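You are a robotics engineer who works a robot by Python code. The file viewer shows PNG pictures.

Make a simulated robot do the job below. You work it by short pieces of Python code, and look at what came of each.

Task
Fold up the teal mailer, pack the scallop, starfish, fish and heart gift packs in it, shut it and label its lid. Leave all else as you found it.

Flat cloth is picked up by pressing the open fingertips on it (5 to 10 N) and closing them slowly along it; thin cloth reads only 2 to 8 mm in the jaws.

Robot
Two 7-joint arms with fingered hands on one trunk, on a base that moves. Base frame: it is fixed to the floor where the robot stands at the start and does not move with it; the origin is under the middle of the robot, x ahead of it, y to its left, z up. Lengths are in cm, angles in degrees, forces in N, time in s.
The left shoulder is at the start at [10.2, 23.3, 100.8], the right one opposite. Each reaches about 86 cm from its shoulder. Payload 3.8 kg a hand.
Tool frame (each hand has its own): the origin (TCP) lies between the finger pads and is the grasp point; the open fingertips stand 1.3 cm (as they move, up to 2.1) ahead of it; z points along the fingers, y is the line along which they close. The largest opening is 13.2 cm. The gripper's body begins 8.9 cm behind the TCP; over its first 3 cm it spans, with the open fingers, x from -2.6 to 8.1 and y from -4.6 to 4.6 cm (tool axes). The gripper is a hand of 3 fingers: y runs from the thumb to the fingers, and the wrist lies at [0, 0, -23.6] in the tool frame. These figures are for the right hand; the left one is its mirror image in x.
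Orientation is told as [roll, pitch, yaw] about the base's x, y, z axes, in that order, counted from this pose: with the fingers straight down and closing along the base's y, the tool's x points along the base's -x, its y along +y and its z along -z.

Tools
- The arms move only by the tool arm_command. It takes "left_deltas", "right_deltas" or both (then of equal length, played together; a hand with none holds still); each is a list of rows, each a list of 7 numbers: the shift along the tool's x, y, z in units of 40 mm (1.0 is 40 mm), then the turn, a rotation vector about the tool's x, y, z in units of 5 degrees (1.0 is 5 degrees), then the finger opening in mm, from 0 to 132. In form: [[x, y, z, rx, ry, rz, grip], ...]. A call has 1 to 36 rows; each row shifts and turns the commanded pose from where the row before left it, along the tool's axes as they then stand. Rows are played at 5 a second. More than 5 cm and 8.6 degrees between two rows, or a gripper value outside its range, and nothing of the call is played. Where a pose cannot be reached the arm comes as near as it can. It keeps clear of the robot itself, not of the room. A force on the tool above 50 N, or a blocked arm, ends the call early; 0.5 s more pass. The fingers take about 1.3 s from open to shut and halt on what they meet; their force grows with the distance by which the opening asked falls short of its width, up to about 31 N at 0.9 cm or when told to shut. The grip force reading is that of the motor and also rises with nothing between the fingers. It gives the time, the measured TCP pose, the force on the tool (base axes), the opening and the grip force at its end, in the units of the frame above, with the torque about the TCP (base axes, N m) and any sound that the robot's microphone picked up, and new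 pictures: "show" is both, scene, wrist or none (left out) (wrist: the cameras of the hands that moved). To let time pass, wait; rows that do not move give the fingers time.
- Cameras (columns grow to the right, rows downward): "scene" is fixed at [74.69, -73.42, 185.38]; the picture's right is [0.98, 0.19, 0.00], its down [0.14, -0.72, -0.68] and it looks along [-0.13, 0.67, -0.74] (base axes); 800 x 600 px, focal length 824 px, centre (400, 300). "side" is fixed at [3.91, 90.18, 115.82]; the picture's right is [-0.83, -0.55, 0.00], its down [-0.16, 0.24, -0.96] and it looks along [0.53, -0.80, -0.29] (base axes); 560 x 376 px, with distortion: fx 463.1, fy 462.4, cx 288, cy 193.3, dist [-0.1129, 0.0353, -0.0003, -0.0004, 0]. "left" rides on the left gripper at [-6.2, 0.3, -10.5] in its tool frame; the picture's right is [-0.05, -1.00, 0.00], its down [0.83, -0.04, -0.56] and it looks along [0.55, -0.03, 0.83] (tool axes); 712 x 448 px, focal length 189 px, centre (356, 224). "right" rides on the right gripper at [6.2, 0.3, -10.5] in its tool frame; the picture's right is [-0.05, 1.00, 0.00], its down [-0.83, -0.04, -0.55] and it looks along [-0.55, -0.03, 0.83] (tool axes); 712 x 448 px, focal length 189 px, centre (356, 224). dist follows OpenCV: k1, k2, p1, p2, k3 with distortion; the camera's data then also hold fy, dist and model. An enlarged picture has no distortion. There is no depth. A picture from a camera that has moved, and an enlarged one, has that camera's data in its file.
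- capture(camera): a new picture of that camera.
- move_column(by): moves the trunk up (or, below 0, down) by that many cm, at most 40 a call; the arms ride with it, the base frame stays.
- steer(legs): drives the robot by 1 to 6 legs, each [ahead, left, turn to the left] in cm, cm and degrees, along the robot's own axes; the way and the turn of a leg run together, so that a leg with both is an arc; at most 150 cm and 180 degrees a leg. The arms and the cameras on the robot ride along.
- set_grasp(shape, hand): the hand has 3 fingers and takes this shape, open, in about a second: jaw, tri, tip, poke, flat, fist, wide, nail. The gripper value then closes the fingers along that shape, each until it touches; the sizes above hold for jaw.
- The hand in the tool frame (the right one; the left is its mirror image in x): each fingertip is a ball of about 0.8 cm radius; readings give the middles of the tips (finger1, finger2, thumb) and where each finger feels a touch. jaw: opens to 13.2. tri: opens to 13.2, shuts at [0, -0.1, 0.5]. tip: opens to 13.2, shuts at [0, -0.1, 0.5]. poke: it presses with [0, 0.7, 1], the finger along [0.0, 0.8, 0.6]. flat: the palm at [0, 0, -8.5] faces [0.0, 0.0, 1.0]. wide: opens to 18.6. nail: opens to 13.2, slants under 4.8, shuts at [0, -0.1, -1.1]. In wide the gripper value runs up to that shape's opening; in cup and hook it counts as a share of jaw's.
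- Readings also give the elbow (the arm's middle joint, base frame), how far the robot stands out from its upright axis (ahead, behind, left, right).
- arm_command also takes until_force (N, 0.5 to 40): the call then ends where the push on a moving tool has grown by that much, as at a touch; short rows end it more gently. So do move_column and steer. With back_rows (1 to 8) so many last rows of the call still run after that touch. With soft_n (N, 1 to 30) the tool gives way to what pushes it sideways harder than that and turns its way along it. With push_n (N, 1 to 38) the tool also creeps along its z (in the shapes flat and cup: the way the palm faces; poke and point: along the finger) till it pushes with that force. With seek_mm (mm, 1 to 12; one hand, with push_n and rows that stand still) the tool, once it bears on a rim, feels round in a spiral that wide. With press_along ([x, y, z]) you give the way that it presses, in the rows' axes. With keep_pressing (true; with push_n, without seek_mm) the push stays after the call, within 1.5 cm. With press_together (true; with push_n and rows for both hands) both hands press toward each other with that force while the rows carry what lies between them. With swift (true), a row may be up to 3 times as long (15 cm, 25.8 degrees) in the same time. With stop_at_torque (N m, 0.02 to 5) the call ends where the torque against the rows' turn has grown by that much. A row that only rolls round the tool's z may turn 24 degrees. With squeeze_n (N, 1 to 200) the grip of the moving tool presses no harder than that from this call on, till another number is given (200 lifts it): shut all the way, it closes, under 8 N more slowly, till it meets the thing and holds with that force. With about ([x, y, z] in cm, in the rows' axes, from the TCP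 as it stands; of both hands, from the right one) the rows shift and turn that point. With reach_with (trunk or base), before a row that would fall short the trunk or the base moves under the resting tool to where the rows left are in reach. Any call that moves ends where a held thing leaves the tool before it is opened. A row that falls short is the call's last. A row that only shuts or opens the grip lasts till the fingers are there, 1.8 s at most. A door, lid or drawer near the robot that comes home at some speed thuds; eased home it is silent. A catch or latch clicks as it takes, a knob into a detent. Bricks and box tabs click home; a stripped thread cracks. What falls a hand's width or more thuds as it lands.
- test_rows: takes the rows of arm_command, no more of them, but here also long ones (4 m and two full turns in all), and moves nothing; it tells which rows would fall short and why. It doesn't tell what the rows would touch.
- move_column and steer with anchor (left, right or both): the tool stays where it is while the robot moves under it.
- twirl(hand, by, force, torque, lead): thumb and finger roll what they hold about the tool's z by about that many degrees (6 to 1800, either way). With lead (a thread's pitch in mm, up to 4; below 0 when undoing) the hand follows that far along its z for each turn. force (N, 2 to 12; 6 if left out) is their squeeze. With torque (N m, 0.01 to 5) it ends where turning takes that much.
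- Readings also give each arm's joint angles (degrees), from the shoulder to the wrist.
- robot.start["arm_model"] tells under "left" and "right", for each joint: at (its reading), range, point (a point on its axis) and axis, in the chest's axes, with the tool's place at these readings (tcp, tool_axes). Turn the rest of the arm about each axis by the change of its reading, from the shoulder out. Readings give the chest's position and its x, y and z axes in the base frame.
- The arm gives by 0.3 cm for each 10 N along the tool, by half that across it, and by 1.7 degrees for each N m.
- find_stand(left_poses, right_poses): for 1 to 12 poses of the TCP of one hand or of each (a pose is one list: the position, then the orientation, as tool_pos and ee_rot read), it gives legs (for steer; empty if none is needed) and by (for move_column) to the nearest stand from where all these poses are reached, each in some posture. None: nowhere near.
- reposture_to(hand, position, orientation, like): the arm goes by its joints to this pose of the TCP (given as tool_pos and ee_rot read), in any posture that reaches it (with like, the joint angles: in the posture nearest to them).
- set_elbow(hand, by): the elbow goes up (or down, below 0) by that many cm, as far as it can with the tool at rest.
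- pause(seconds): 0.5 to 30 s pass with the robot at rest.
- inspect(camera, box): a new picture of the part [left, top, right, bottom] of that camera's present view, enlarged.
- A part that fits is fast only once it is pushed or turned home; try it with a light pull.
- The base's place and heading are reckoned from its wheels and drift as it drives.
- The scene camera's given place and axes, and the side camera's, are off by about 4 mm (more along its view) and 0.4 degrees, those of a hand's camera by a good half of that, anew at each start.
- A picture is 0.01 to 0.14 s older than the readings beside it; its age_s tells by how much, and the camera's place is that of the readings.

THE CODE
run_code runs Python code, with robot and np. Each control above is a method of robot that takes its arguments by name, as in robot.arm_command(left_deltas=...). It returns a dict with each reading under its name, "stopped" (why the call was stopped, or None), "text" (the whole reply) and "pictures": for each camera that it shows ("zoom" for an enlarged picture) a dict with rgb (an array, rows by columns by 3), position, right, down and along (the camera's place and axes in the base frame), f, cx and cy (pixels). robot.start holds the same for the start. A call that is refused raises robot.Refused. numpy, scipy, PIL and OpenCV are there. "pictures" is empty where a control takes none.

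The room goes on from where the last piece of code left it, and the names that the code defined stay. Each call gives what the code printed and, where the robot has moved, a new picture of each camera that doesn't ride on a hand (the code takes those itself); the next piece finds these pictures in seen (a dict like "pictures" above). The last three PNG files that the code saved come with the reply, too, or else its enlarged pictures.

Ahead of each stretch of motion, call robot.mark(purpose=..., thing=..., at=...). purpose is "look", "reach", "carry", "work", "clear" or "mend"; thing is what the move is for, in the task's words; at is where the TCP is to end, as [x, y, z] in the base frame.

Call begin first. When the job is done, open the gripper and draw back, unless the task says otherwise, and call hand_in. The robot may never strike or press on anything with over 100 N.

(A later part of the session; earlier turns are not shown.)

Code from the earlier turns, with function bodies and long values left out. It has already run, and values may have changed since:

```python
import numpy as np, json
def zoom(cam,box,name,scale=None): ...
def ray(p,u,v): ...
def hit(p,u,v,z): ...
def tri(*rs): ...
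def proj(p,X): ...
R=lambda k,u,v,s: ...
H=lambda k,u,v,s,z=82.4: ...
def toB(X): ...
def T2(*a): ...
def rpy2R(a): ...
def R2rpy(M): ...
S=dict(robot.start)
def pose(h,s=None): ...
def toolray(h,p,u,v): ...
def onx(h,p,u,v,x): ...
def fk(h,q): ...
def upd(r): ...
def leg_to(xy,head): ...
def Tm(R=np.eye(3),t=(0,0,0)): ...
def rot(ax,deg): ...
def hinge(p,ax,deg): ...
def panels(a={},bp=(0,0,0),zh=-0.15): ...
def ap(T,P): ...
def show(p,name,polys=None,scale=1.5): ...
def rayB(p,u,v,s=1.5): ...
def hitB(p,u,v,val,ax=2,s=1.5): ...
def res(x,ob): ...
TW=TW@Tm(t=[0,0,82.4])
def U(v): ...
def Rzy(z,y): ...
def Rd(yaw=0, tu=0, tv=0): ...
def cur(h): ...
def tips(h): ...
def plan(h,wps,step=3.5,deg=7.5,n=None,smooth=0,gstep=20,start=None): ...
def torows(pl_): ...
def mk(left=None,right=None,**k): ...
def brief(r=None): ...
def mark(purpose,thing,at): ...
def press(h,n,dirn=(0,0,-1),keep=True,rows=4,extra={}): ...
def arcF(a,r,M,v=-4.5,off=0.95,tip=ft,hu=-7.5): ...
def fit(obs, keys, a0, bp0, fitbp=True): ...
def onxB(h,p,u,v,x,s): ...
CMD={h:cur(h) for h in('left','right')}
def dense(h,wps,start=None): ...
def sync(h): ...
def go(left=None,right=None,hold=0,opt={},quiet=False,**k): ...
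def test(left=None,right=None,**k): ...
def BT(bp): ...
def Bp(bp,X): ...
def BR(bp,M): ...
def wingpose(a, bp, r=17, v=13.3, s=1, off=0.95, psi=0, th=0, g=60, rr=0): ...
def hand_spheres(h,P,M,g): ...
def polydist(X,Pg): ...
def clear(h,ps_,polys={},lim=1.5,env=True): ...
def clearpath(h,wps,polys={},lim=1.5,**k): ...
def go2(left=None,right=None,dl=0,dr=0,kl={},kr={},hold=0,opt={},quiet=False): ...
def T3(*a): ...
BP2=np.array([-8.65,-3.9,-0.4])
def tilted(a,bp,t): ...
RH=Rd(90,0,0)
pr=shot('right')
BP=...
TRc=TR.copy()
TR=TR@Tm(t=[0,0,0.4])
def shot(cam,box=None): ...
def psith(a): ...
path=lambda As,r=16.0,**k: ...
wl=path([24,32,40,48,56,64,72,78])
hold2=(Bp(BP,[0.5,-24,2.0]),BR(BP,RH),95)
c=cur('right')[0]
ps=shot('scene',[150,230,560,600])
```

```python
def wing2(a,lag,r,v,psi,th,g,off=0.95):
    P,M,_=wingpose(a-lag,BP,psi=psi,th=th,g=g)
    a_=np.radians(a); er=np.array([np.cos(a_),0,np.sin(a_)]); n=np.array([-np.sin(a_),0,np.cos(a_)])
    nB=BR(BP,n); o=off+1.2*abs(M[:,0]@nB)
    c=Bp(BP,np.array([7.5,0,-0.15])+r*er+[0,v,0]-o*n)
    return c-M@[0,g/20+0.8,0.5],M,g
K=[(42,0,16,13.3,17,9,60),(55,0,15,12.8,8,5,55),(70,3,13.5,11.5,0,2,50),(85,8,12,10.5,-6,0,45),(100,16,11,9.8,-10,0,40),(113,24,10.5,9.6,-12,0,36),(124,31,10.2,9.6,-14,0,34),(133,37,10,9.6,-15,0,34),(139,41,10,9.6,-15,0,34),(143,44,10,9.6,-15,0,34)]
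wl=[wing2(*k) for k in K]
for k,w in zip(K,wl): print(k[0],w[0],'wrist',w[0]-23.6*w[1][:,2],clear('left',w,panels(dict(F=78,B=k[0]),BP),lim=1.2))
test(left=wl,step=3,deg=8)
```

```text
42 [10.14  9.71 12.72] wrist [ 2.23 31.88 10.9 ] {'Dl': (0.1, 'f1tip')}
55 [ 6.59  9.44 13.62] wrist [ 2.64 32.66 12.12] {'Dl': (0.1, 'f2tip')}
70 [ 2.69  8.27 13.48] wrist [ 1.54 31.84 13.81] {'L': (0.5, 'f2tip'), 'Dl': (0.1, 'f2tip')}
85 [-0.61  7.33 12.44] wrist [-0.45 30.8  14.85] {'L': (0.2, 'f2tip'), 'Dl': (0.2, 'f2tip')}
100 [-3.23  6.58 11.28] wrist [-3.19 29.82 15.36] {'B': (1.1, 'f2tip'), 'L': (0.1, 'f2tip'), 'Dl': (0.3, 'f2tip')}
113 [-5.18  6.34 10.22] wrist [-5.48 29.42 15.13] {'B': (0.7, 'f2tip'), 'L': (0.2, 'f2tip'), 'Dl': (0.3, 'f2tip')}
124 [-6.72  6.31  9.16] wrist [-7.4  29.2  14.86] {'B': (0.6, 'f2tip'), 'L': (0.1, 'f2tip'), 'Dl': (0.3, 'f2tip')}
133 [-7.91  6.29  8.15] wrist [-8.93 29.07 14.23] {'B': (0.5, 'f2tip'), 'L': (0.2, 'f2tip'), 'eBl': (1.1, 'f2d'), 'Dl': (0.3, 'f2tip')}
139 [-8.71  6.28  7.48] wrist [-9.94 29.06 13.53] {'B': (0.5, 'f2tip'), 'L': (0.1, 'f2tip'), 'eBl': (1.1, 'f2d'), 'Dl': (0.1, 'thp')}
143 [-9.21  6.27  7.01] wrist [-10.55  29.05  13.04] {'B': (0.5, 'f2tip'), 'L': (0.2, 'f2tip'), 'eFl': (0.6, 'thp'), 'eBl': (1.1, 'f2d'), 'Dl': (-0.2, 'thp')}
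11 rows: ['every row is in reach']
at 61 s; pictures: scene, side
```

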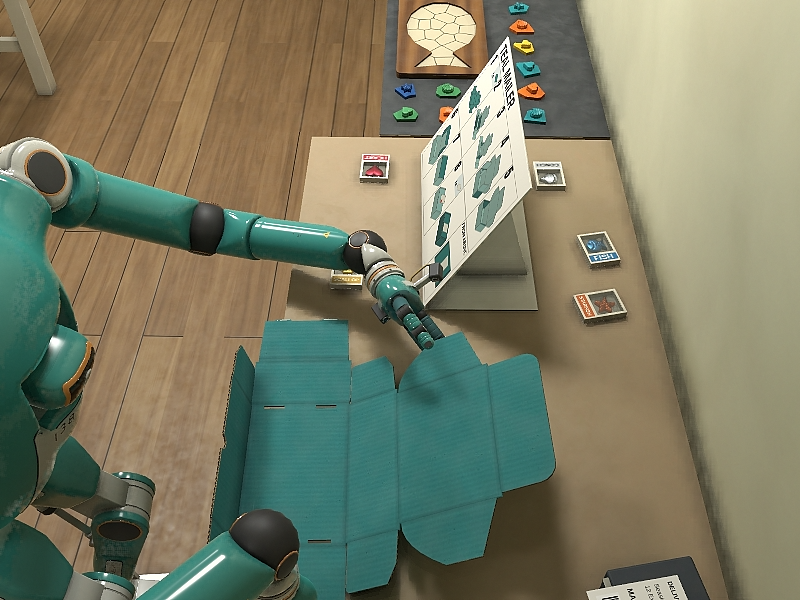

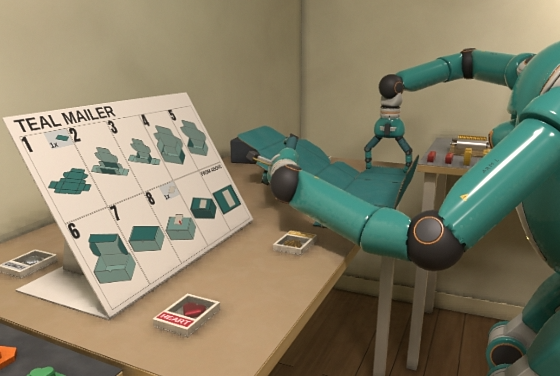

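```python
K=[(42,0,16,13.3,17,9,60),(55,0,15,12.8,8,5,55),(70,3,13.5,11.5,0,2,50),(85,8,12,10.5,-6,0,46),(100,16,11,9.8,-10,0,44),(113,23,10.3,9.6,-12,0,44),(124,29,9.9,9.6,-13,0,44),(133,35,9.7,9.6,-13,0,44)]
wl=[wing2(*k) for k in K]
mark('work','teal mailer back wall',wl[-1][0])
go(left=wl,step=1.7,hold=3)
ps=shot('scene',[130,230,500,600]); show(ps,'c.png',panels(dict(F=76,B=131,L=2),BP),1.5)
pr=shot('right'); show(pr,'b.png',panels(dict(F=76,B=131,L=2),BP),1.5)
```

```text
left 18 rows; off by [ 0.16 -0.02  0.09] 0.3 deg
stopped: None
   left_mean force: [2.09, -0.31, 2.18]
   left_touch: [-, [1.31, 2.43, 0.63], -]
   right_mean force: [-0.56, -2.13, 20.17]
   right_still pressing with: 20
   right_touch: [[0.99, 5.88, 1.36], [-1.29, 6.01, 1.24], [-0.16, -6.23, 1.32]]
   left joints allow a turn about the tool's z of: [20.0, -360.0]
left [-8.05  6.27  7.84] z [ 0.05 -0.97 -0.22] y [0.99 0.02 0.14] F [ 1.71 -0.63  2.  ] T [-0.   -0.07  0.  ] open 4.4 gf 0.0 q [  38   40  -12  111  -75   62 -155] elb [-34.1   43.81   3.82]
right [ -6.1  -27.7    1.53] z [-0.01 -0.01 -1.  ] y [-1.   -0.03  0.01] F [-1.51 -2.56 19.  ] T [0.04 0.81 0.3 ] open 9.44 gf 0.1 q [  92   83  -76  112   91  -77 -130] elb [-26.34 -48.48  31.82]
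at 65 s; pictures: scene, side, c.png, b.png
```

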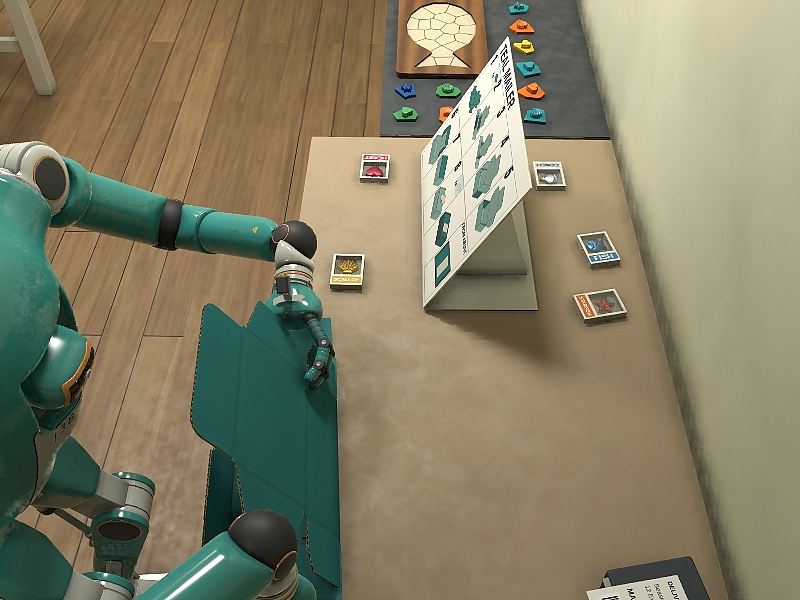

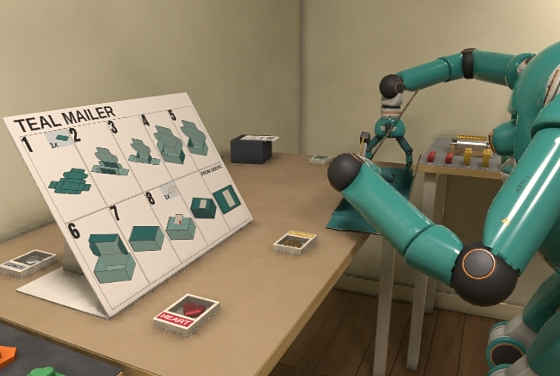

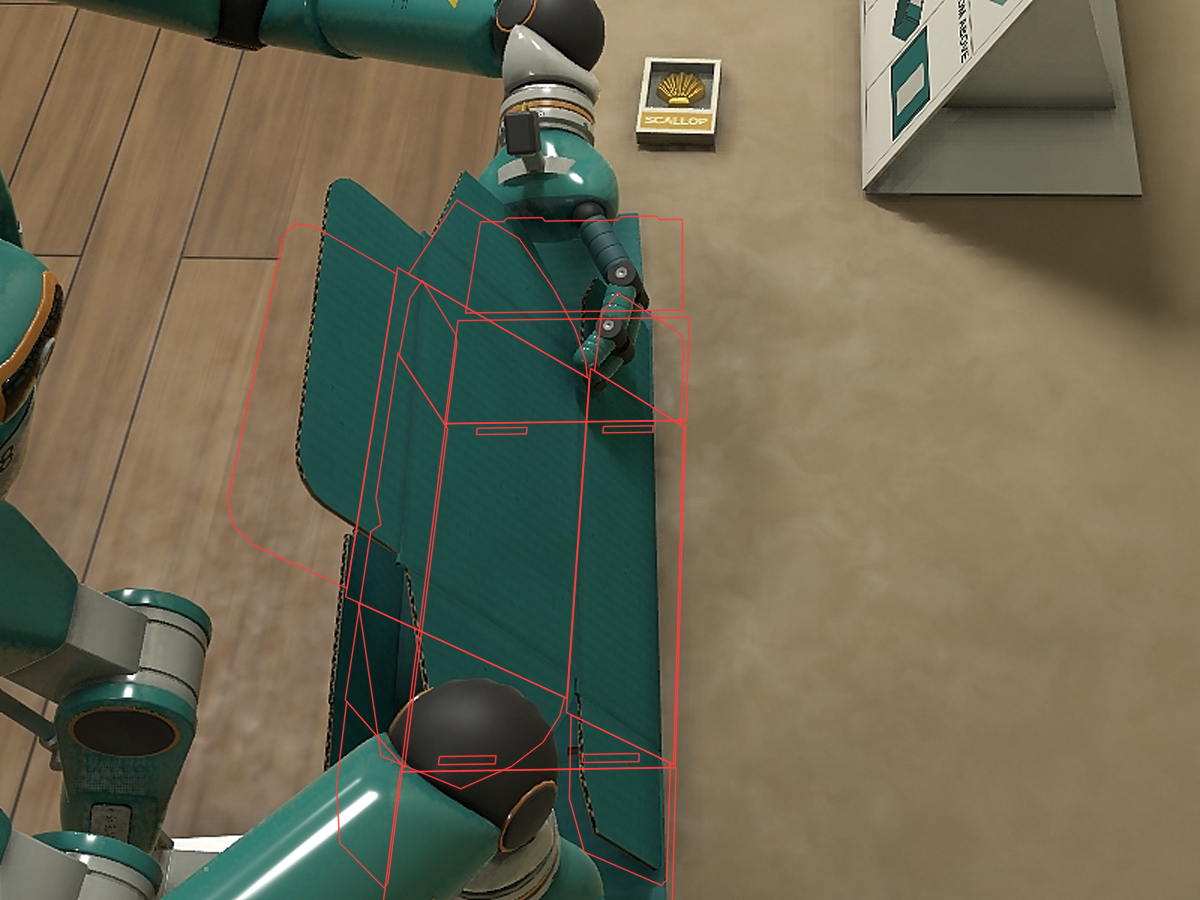

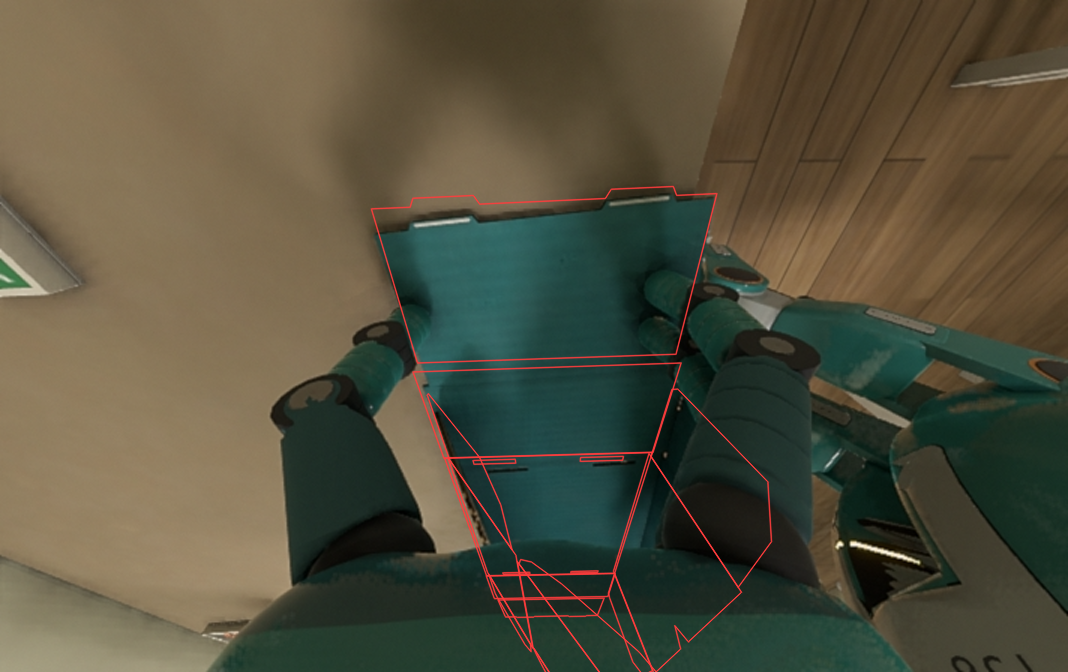

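```python
A,BP=fit([(ps,(638,213),1.5,'Il',10),(pr,(379,234),1.5,'Ir',10),(pr,(716,196),1.5,'Ir',1),(ps,(466,171),1.5,'Dl',5),(ps,(426,235),1.5,'L',2),(ps,(398,562),1.5,'L',1),(ps,(577,692),1.5,'B',1),(ps,(596,832),1.5,'eBr',3),(ps,(656,868),1.5,'eBr',2),(ps,(345,535),1.5,'F',2)],['F','B','L'],dict(F=76,B=121),BP)
print(tips('left'),ap(np.linalg.inv(BT(BP)),tips('left')))
```

```text
bp [-8.6  -3.39  4.06] {'F': 75.7, 'B': 118.2, 'L': 3.1} err 1.1
[[ -5.26   5.58   9.31]
 [ -4.88   6.12   6.94]
 [-11.05   5.79   7.29]] [[ 3.96  8.71  9.31]
 [ 4.39  9.22  6.94]
 [-1.79  9.33  7.29]]
at 65 s; pictures: none, as the robot has not moved
```

```python
tl=np.array(S['left_fingertips'][1]); M0=CMD['left'][1]; axv=BR(BP,np.array([0,-1.,0]))
def ww(a,r,roll,g=44):
    M=rot(axv,roll)@M0; a_=np.radians(a); er=np.array([np.cos(a_),0,np.sin(a_)]); n=np.array([-np.sin(a_),0,np.cos(a_)])
    c=Bp(BP,np.array([7.5,0,-0.15])+r*er+[0,9.22,0]-0.95*n); return c-M@tl,M,g
KK=[(127,7.5,2.5),(133,7.3,5),(138,7.2,7),(142,7.1,9)]
wl=[ww(*k) for k in KK]
for k,w in zip(KK,wl): print(k[0],w[0],clear('left',w,panels(dict(F=76,B=k[0]-1,L=3),BP),lim=1.0))
test(left=wl)
mark('work','teal mailer back wall',wl[-1][0])
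go(left=wl,step=0.5,opt=dict(until_force=9))
ps=shot('scene',[130,230,500,600]); show(ps,'c.png',panels(dict(F=76,B=138,L=3),BP),1.5)
```

```text
127 [-8.73  6.23  7.18] {'B': (0.0, 'f2tip'), 'L': (0.2, 'f2tip'), 'Dl': (0.8, 'palm')}
133 [-9.28  6.19  6.47] {'B': (0.0, 'f2tip'), 'L': (0.3, 'f2tip'), 'Dl': (0.8, 'palm')}
138 [-9.73  6.15  5.89] {'B': (0.0, 'f2tip'), 'L': (0.4, 'f2tip'), 'Dl': (0.8, 'palm')}
142 [-10.05   6.13   5.38] {'B': (0.1, 'f2tip'), 'L': (0.5, 'f2tip'), 'Dl': (0.8, 'palm')}
1 rows: ['every row is in reach']
left 7 rows; off by [ 0.16 -0.14  0.25] 0.6 deg
stopped: None
   left_touch: [-, [1.4, 2.71, 0.6], -]
   right_still pressing with: 20
   right_touch: [[0.99, 5.82, 1.4], [-1.3, 5.81, 1.39], [-0.19, -6.29, 1.28]]
   left joints allow a turn about the tool's z of: [10.0, -360.0]
left [-9.88  6.    5.63] z [ 0.09 -0.97 -0.22] y [0.95 0.02 0.3 ] F [1.27 0.27 5.3 ] T [ 0.01 -0.15  0.05] open 4.5 gf 0.0 q [  33   38  -12  114  -79   59 -165] elb [-36.95  43.67   2.56]
right [ -6.12 -27.7    1.55] z [-0.01 -0.01 -1.  ] y [-1.   -0.03  0.01] F [-2.64 -3.16 20.8 ] T [-0.    0.85  0.24] open 9.45 gf 0.0 q [  92   83  -76  112   91  -77 -130] elb [-26.34 -48.31  32.2 ]
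at 67 s; pictures: scene, side, c.png
```

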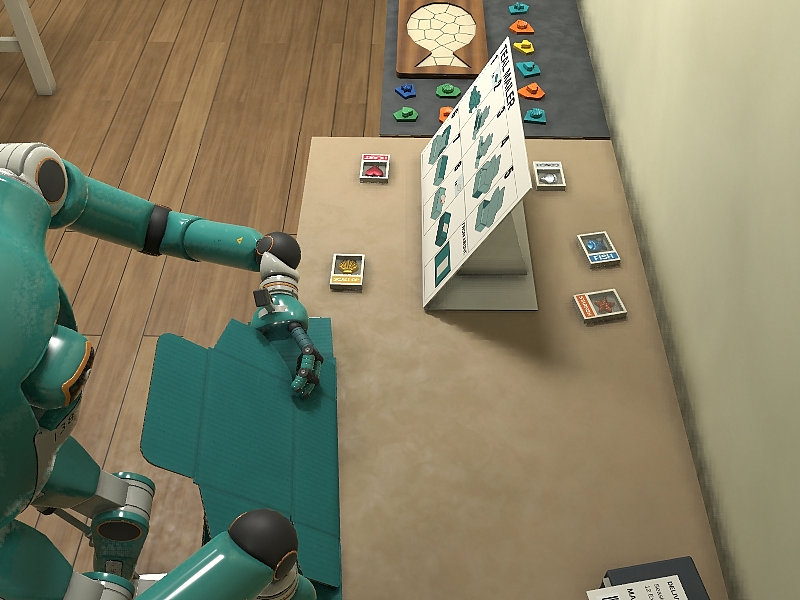

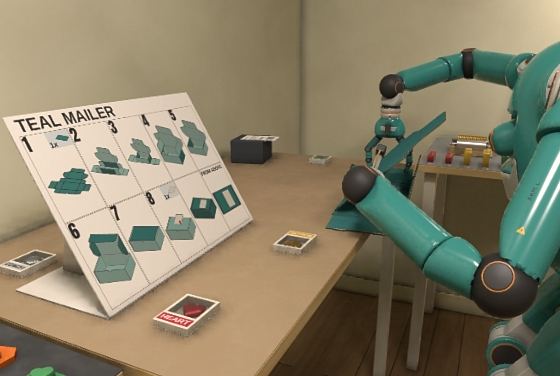

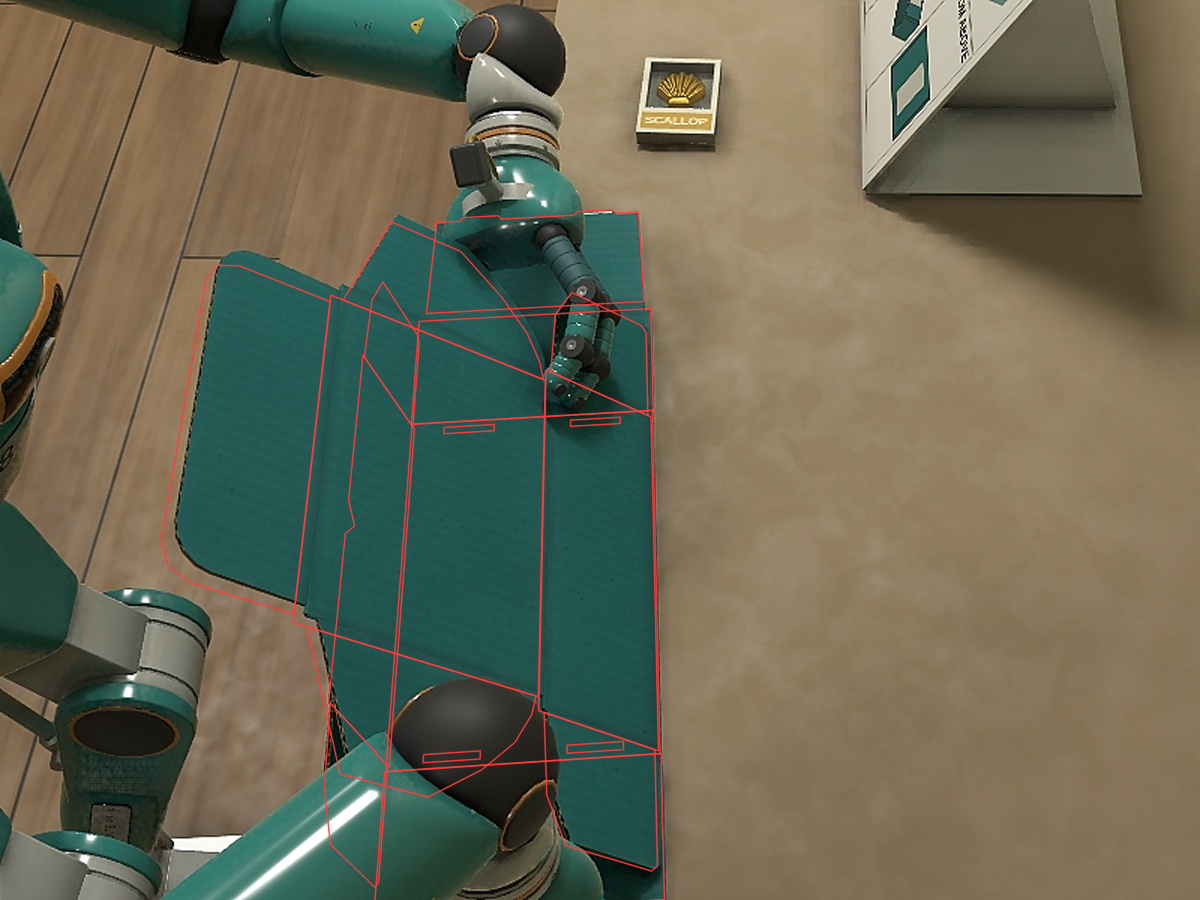

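```python
KK=[(147,7.0,9),(152,6.9,9)]
wl=[ww(*k) for k in KK]
mark('work','teal mailer back wall',wl[-1][0])
go(left=wl,step=0.4,opt=dict(until_force=8),hold=0)
ps1=shot('scene',[130,230,500,600]); show(ps1,'b.png',panels(dict(F=76,B=142,L=3),BP),1.5)
```

```text
left 4 rows; off by [0.51 0.04 0.85] 1.5 deg
stopped: stopped in row 4 (left hand): the force on the tool changed by as much as was asked; the commanded pose now lies on the row's line, as far along as the tool got
   left_touch: [-, [1.41, 2.7, 0.6], -]
   right_still pressing with: 20
   right_touch: [[1.03, 5.87, 1.4], [-1.29, 5.87, 1.47], [-0.16, -6.17, 1.31]]
   left joints allow a turn about the tool's z of: [0.0, -360.0]
   stopped in row 4 (left hand): the force on the tool changed by as much as was asked; the commanded pose now lies on the row's line, as far along as the tool got
left [-10.17   6.13   5.19] z [ 0.1  -0.97 -0.21] y [0.95 0.03 0.31] F [3.51 0.25 5.9 ] T [-0.01 -0.19 -0.02] open 4.43 gf 0.1 q [  32   38  -12  114  -79   59 -166] elb [-37.23  43.42   2.36]
right [ -6.09 -27.7    1.58] z [-0.01 -0.   -1.  ] y [-1.   -0.03  0.01] F [-0.7  -3.12 20.7 ] T [0.03 0.95 0.24] open 9.47 gf 0.0 q [  92   83  -76  112   91  -77 -130] elb [-26.34 -48.31  32.2 ]
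at 68 s; pictures: scene, side, b.png
```

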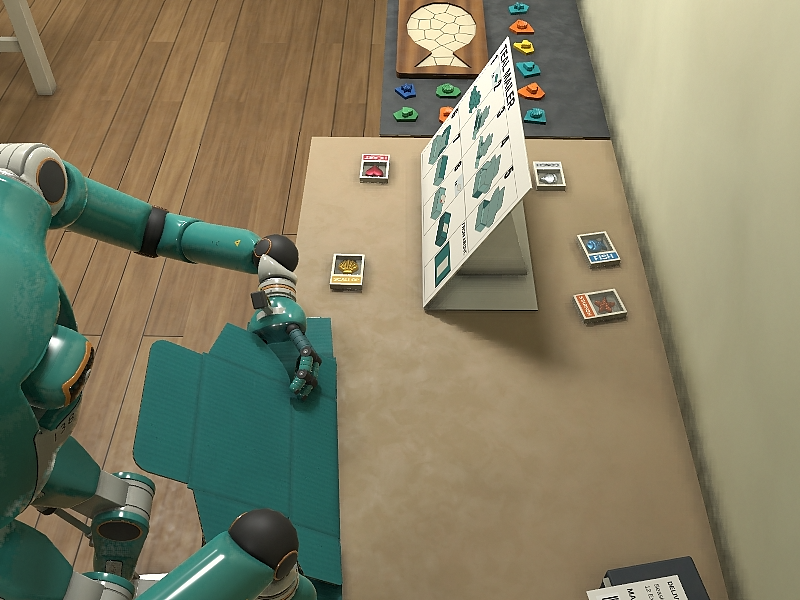

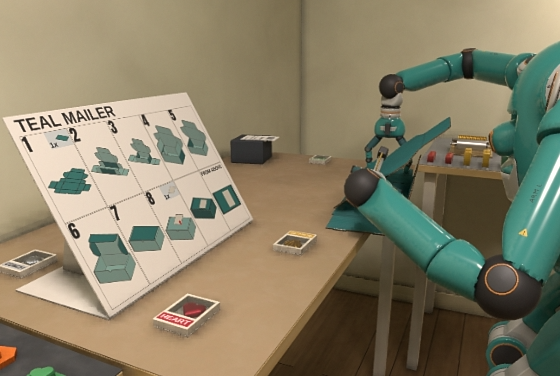

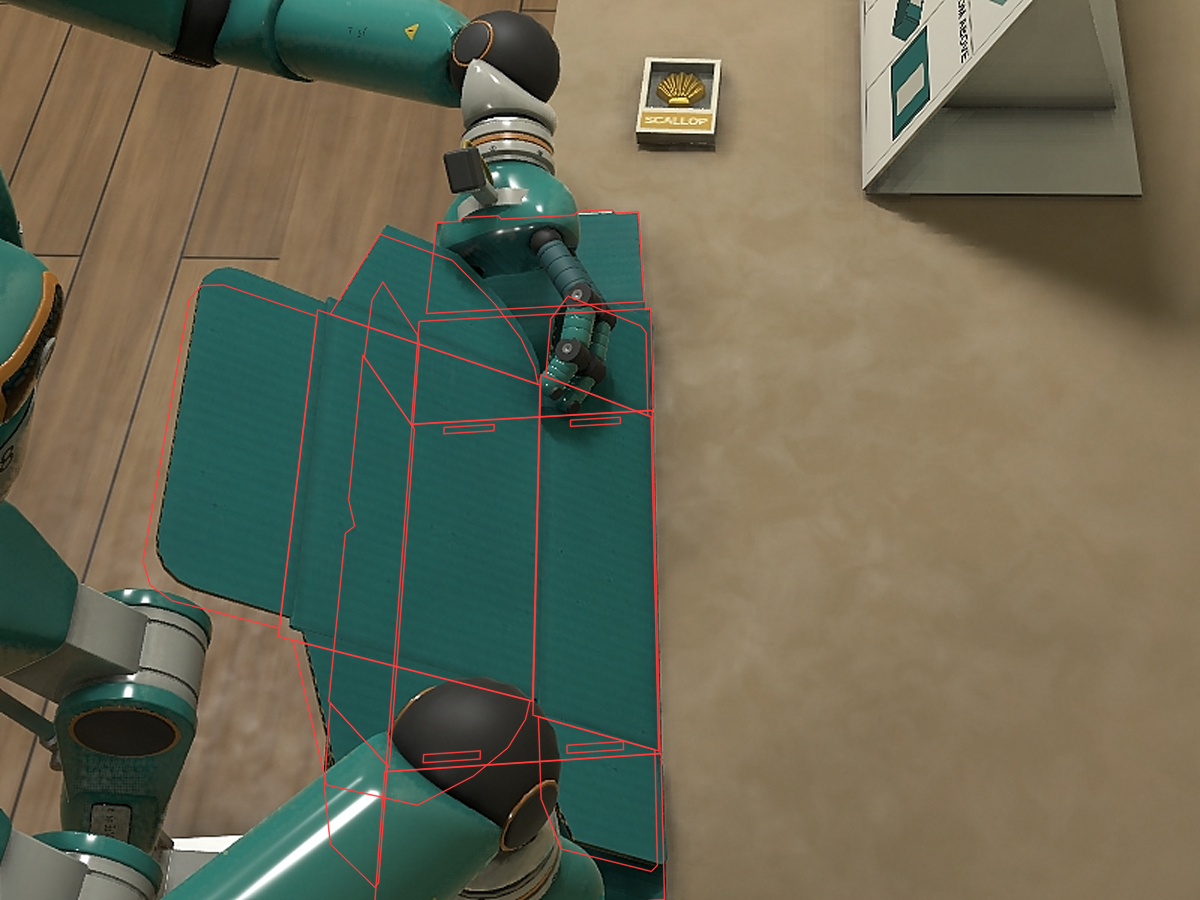

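```python
sync('left')
def Rside(s,tilt,yaw=0,y=(1,0,0)):
    t=np.radians(tilt); z=rot([0,0,1],yaw)@np.array([0,-s*np.cos(t),-np.sin(t)]); return Rzy(z,rot([0,0,1],yaw)@np.array(y,float))
RE=BR(BP,Rside(1,24))
wl=[ww(*k) for k in[(132,7.3,6),(120,7.5,2),(106,7.6,-2),(92,7.7,-6),(80,7.7,-8),(70,7.7,-9,50)]]
wl+=[(Bp(BP,[6.5,17,8]),BR(BP,Rside(1,17)),60),(Bp(BP,[5.5,21.5,7]),BR(BP,Rside(1,21)),70),(Bp(BP,[0,22.5,5]),RE,132)]
clearpath('left',wl[5:],panels(dict(F=76,B=79),BP),lim=1.5,start=wl[5][:2])
test(left=wl)
mark('clear','teal mailer back wall',wl[-1][0])
go(left=wl,step=2.0,gstep=25,hold=1)
ps=shot('scene',[130,230,500,600]); show(ps,'c.png',panels(dict(F=76,B=78,L=0),BP),1.5)
```

```text
left {'B': (1.3, 'f2tip', '0/13'), 'L': (0.9, 'f1tip', '0/13'), 'Dl': (0.1, 'cam', '0/13'), 'eBl': (0.6, 'f2tip', '6/13')}
8 rows: ['every row is in reach']
left 16 rows; off by [ 0.3   0.11 -0.17] 1.4 deg
stopped: None
   right_still pressing with: 20
   right_touch: [[0.95, 5.89, 1.43], [-1.3, 5.87, 1.38], [-0.21, -6.35, 1.31]]
   left joints allow a turn about the tool's z of: [20.0, -360.0]
left [-9.9  19.16  4.83] z [ 0.05 -0.91 -0.41] y [ 1.    0.06 -0.02] F [-0.34  0.88  0.3 ] T [-0.04 -0.01  0.01] open 13.22 gf 0.0 q [  29   54   -2  109  -67   72 -152] elb [-38.31  50.75   8.45]
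right [ -6.06 -27.7    1.57] z [-0.01 -0.   -1.  ] y [-1.   -0.03  0.01] F [-0.66 -3.44 20.1 ] T [0.05 0.92 0.19] open 9.62 gf 0.0 q [  92   83  -76  112   91  -77 -130] elb [-26.34 -48.31  32.2 ]
at 72 s; pictures: scene, side, c.png
```

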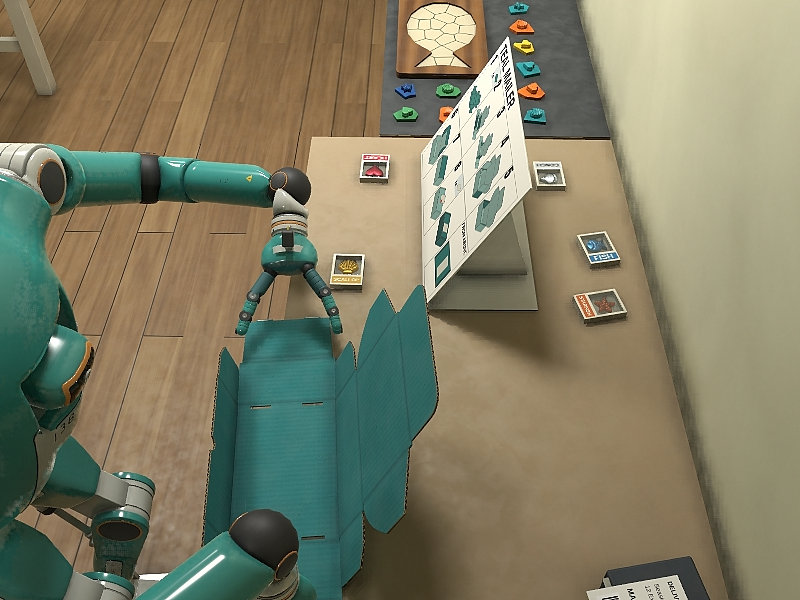

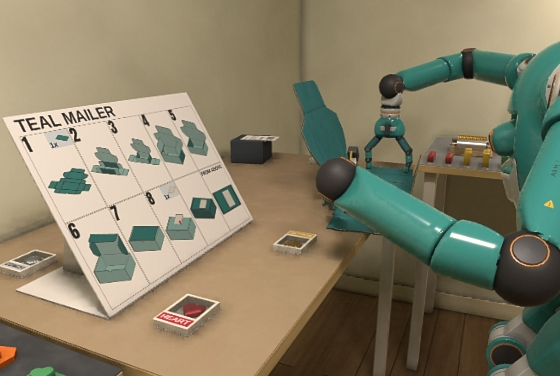

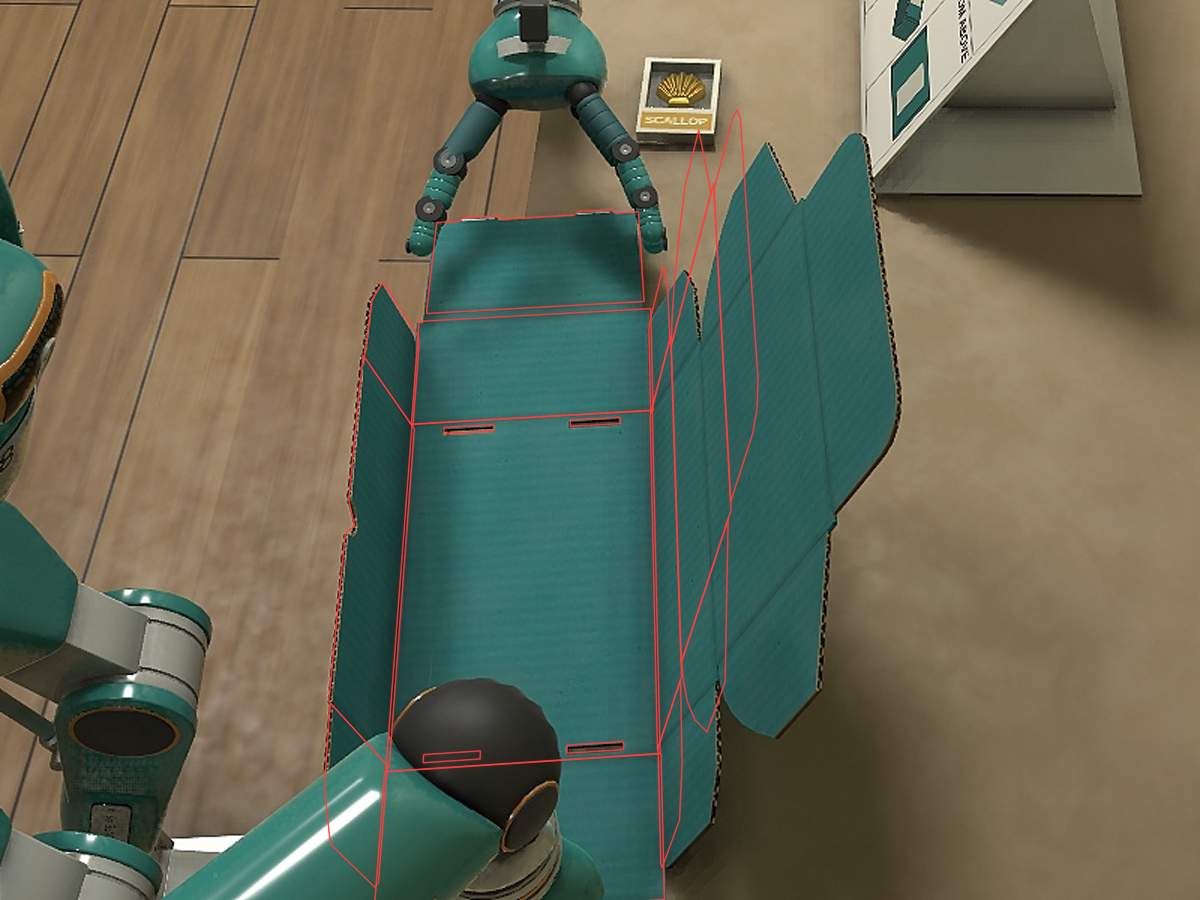

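```python
A,BP=fit([(ps,(638,213),1.5,'Il',10),(ps,(438,222),1.5,'Il',1),(ps,(622,744),1.5,'slotr1',2),(ps,(765,143),1.5,'Dl',5),(ps,(800,200),1.5,'L',2),(ps,(834,527),1.5,'L',1),(ps,(818,690),1.5,'Dr',5),(ps,(712,822),1.5,'eBr',3),(ps,(684,270),1.5,'eBl',3),(ps,(345,535),1.5,'F',2),(ps,(381,283),1.5,'eFl',3)],['F','B','L'],dict(F=76,B=63),BP)
r=upd(robot.pause(seconds=3))
ps=shot('scene',[130,230,500,600]); show(ps,'c.png',panels(A,BP),1.5)
```

```text
bp [-8.59 -3.51  4.29] {'F': 75.9, 'B': 64.1, 'L': 1.8} err 1.3
at 75 s; pictures: scene, side, c.png
```

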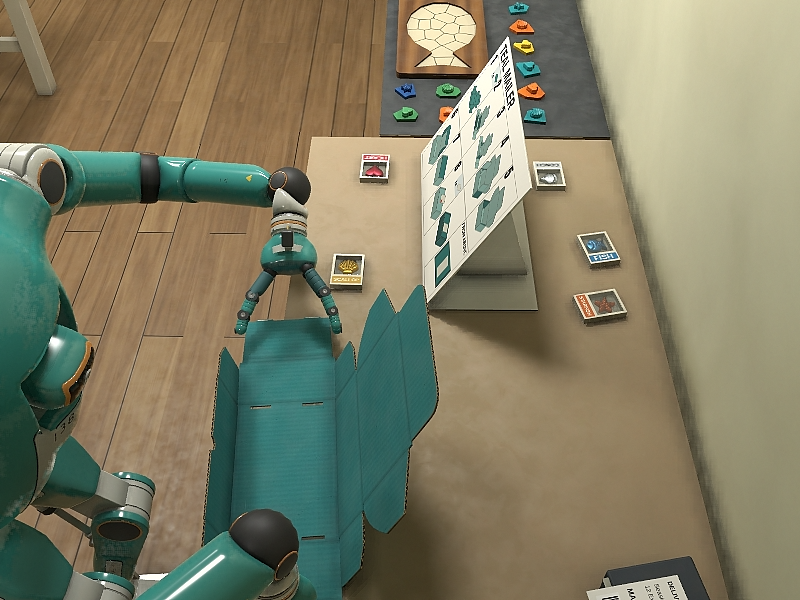

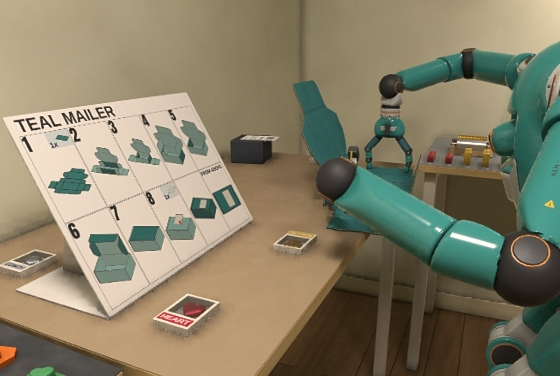

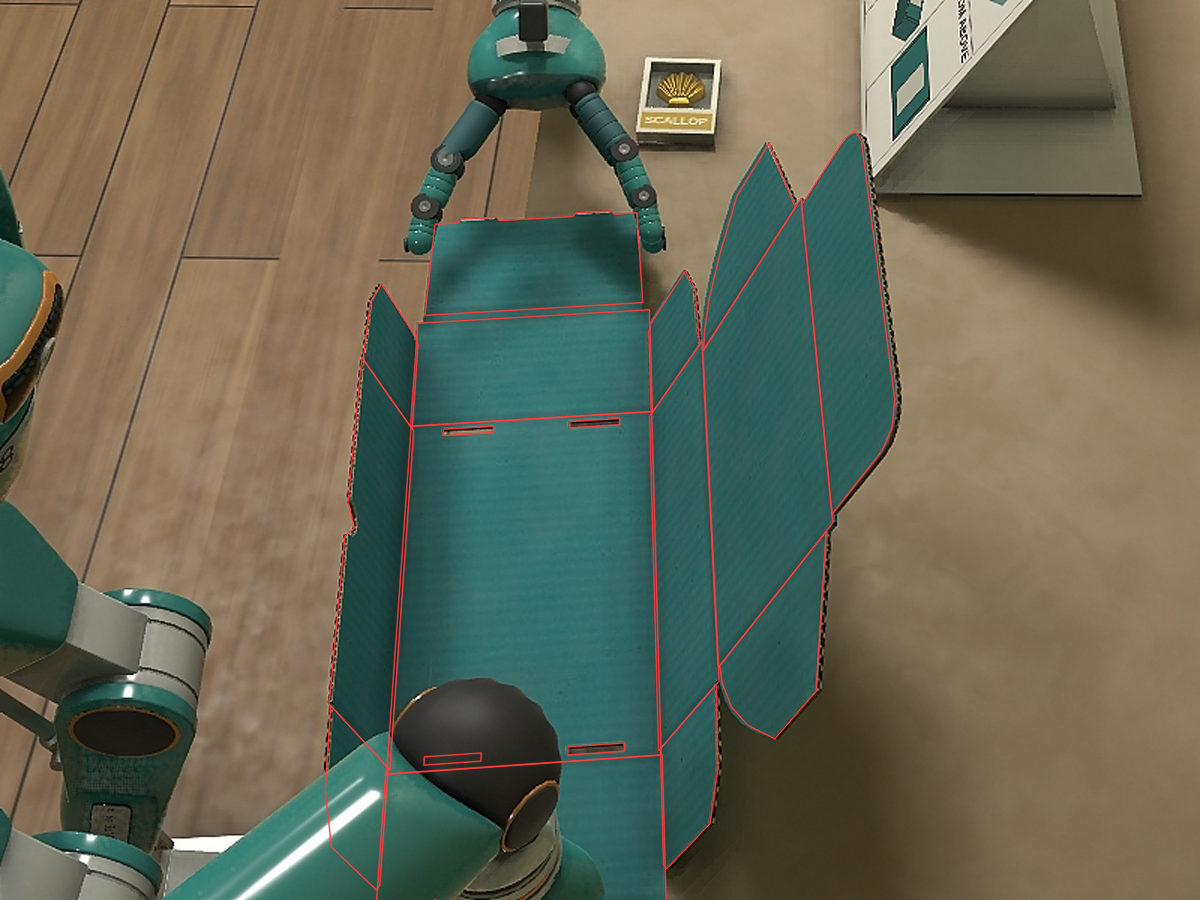

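```python
sync('left')
def earpose(h,wall,s,th,be,M,g,dig,r=3.6,sl=5.6):
    # pose that brings digit dig onto the ear's outer face; wall 'F'/'B', side s, wall angle th, ear angle be (box frame in, table frame out)
    k=1 if wall=='B' else -1; t=np.radians(th); b=np.radians(be)
    er=np.array([k*np.cos(t),0,np.sin(t)]); ni=np.array([-k*np.sin(t),0,np.cos(t)]); e=np.array([0,s,0.])
    es=e*np.cos(b)+ni*np.sin(b); no=-(ni*np.cos(b)-e*np.sin(b))
    c=np.array([k*7.5,s*11.3,-0.15])+r*er+sl*es
    X,rad,nm=hand_spheres(h,np.zeros(3),M,g)
    ti=[i for i,n in enumerate(nm) if n.endswith('tip') and n[0]==dig]; tip=X[ti].mean(0)
    t0=max(0.15+rad[i]-(X[i]-tip)@no for i in ti)
    return Bp(BP,c+no*t0-tip),BR(BP,M),g
hold3=(Bp(BP,[0.7,-3,1.9]),BR(BP,Rd(90,-1.5,0)),70)
c=cur('right')[0]
wr=[(c+[0,0.3,1.3],CMD['right'][1],90),(c+[-0.6,3,1.5],hold3[1],72),(hold3[0]+[0,-2,1.0],hold3[1],70),hold3]
clearpath('right',wr,panels(A,BP),lim=1.2)
test(right=wr)
MB=[Rside(1,22,y) for y in(-5,-12)]
wb=[earpose('left','B',1,64,b,Rside(1,22,y),g,'f') for b,y,g in[(-8,0,60),(0,0,55),(20,-2,50),(40,-4,44),(60,-6,40),(80,-8,36),(100,-10,32),(120,-12,30),(139,-12,30)]]
for b,w in zip((0,0,20,40,60,80,100,120,139),wb): print(b,ap(np.linalg.inv(BT(BP)),w[0]),clear('left',w,panels(dict(A,eBl=b),BP),lim=1.0))
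wf=[earpose('left','F',1,76,b,Rside(1,22,y),g,'t') for b,y,g in[(-8,0,50),(0,0,45),(20,2,35),(40,4,28),(60,6,22),(80,8,16),(100,10,12),(120,12,12),(139,12,12)]]
for b,w in zip((0,0,20,40,60,80,100,120,139),wf): print(b,ap(np.linalg.inv(BT(BP)),w[0]),clear('left',w,panels(dict(A,eBl=72,eFl=b),BP),lim=1.0))
test(left=wb+wf)
```

```text
right {'table': (-0.0, 'thtip', '0/16'), 'Ir': (-0.5, 'thtip', '0/16'), 'base': (0.3, 'f1tip', '16/16')}
5 rows: ['every row is in reach']
0 [ 7.2  17.12  2.34] {'table': (0.5, 'f2tip'), 'eBl': (0.9, 'f1tip')}
0 [ 6.82 17.36  2.64] {'table': (0.8, 'f2tip'), 'eBl': (0.2, 'f1tip')}
20 [ 5.41 17.68  3.46] {'eBl': (0.2, 'f1tip')}
40 [ 4.01 17.31  4.3 ] {'eBl': (0.2, 'f1tip')}
60 [ 2.7  16.24  5.05] {'eBl': (0.2, 'f1tip')}
80 [ 1.84 14.55  5.58] {'eBl': (0.2, 'f1tip')}
100 [ 1.64 12.47  5.79] {'eBl': (0.1, 'f1tip')}
120 [ 2.1  10.34  5.63] {'eBl': (0.1, 'f1tip')}
139 [2.88 8.72 5.25] {'B': (0.4, 'f2p'), 'eBl': (-0.1, 'f2m')}
0 [-6.74 17.18  3.11] {'eFl': (0.9, 'thtip'), 'Ol': (0.9, 'f2tip')}
0 [-6.24 17.36  3.3 ] {'eFl': (0.1, 'thtip')}
20 [-4.85 17.44  3.78] {'eFl': (0.1, 'thtip')}
40 [-3.42 16.82  4.23] {'eFl': (0.1, 'thtip')}
60 [-2.28 15.58  4.59] {'eFl': (0.1, 'thtip')}
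80 [-1.66 13.89  4.82] {'eFl': (0.1, 'thtip'), 'eBl': (0.9, 'f2d')}
100 [-1.56 11.96  4.9 ] {'eFl': (0.2, 'thtip'), 'eBl': (-0.1, 'f2m')}
120 [-1.93 10.07  4.82] {'eFl': (0.1, 'thm'), 'eBl': (-0.0, 'f2m')}
139 [-2.84  8.44  4.59] {'F': (-0.3, 'thp'), 'eFl': (-0.5, 'thm'), 'eBl': (0.5, 'f2p')}
11 rows: ['every row is in reach']
at 75 s; pictures: scene, side
```

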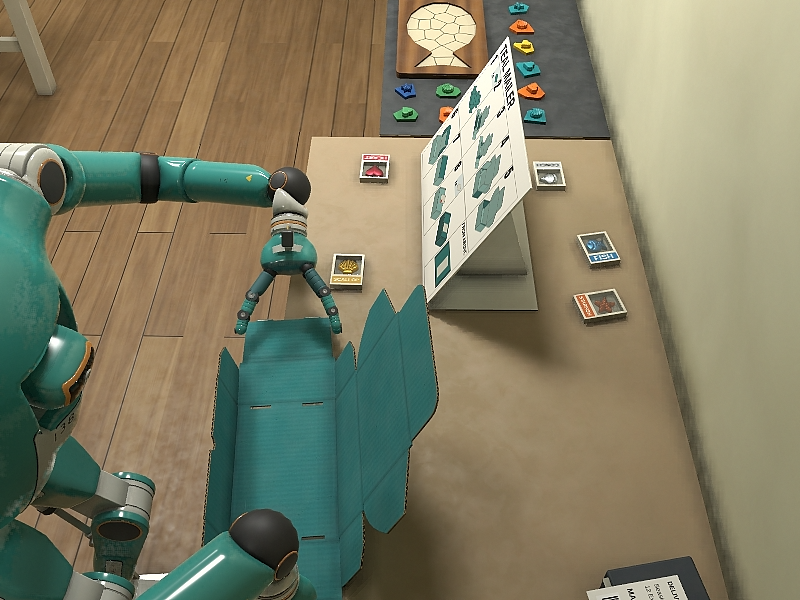

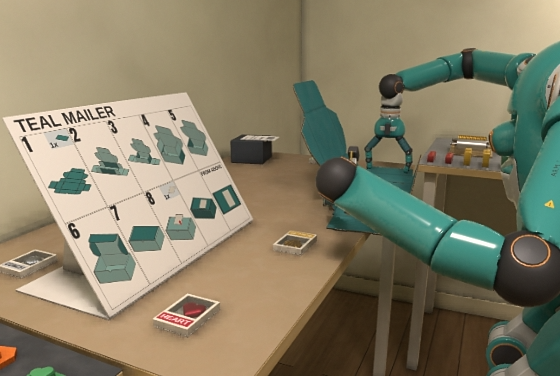

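```python
mark('reach','teal mailer base',hold3[0])
go(right=wr,step=3,quiet=True)
press('right',20); sync('right')
wb=[earpose('left','B',1,64,b,Rside(1,22,y),g,'f',r=r,sl=sl) for b,y,g,r,sl in[(-6,0,66,4.4,8.8),(-6,0,60,4.4,6.2),(0,0,55,4.2,5.5),(20,0,50,3.9,5.5),(40,0,46,3.6,5.5),(60,0,42,3.4,5.5),(80,0,40,3.3,5.5),(100,1,40,3.3,5.5),(120,3,40,3.3,5.5),(139,5,40,3.3,5.5)]]
print(clear('left',wb[-1],panels(dict(A,eBl=139),BP),lim=1.0))
mark('work','teal mailer left back ear',wb[-1][0])
go(left=wb,step=1.4,hold=3)
ps=shot('scene',[180,270,420,500]); show(ps,'c.png',panels(dict(A,eBl=135),BP),1.5)
pl=shot('left'); show(pl,'a.png',panels(dict(A,eBl=135),BP),1.5)
```

```text
stopped: None
   left_mean force: [0.14, 0.09, -0.18]
   right_mean force: [0.66, -3.1, 17.21]
   right_still pressing with: 20
   right_touch: [[1.18, 4.41, 1.45], [-1.17, 4.42, 1.43], -]
   right joints allow a turn about the tool's z of: [280.0, -70.0]
left [-9.96 19.18  4.73] z [ 0.05 -0.91 -0.41] y [ 1.    0.06 -0.02] F [-0.5  -1.02  0.  ] T [-0.04 -0.05  0.02] open 13.19 gf 0.1 q [  29   54   -2  109  -67   72 -153] elb [-38.59  50.8    8.7 ]
right [-7.55 -6.31  1.57] z [ 0.02 -0.   -1.  ] y [-1.   -0.08 -0.02] F [-0.6  -3.14 21.2 ] T [-0.14  0.87  0.14] open 6.94 gf 0.1 q [ 100   52  -76  110   85  -84 -103] elb [-15.42 -35.33  28.16]
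{'eBl': (0.1, 'f2tip')}
left 21 rows; off by [ 0.03 -0.07 -0.03] 0.3 deg
stopped: None
   left_mean force: [-0.89, 0.21, -0.01]
   left_touch: [-, [1.45, 3.26, 0.98], -]
   right_mean force: [1.83, -2.69, 19.41]
   right_still pressing with: 20
   right_touch: [[1.1, 4.49, 1.43], [-1.28, 4.46, 1.41], -]
   left joints allow a turn about the tool's z of: [30.0, -360.0]
left [-6.96  4.58  4.89] z [ 0.14 -0.92 -0.37] y [ 0.99  0.16 -0.  ] F [-1.39  0.16  0.  ] T [ 0.04 -0.03  0.01] open 4.05 gf 0.2 q [  41   42  -19  114  -89   56 -133] elb [-32.51  44.25   5.15]
right [-7.51 -6.3   1.57] z [ 0.02  0.   -1.  ] y [-1.   -0.08 -0.02] F [ 1.27 -3.5  18.5 ] T [-0.11  0.82  0.11] open 7.0 gf 0.1 q [ 100   52  -76  110   85  -84 -103] elb [-15.14 -34.93  28.31]
at 83 s; pictures: scene, side, c.png, a.png
```

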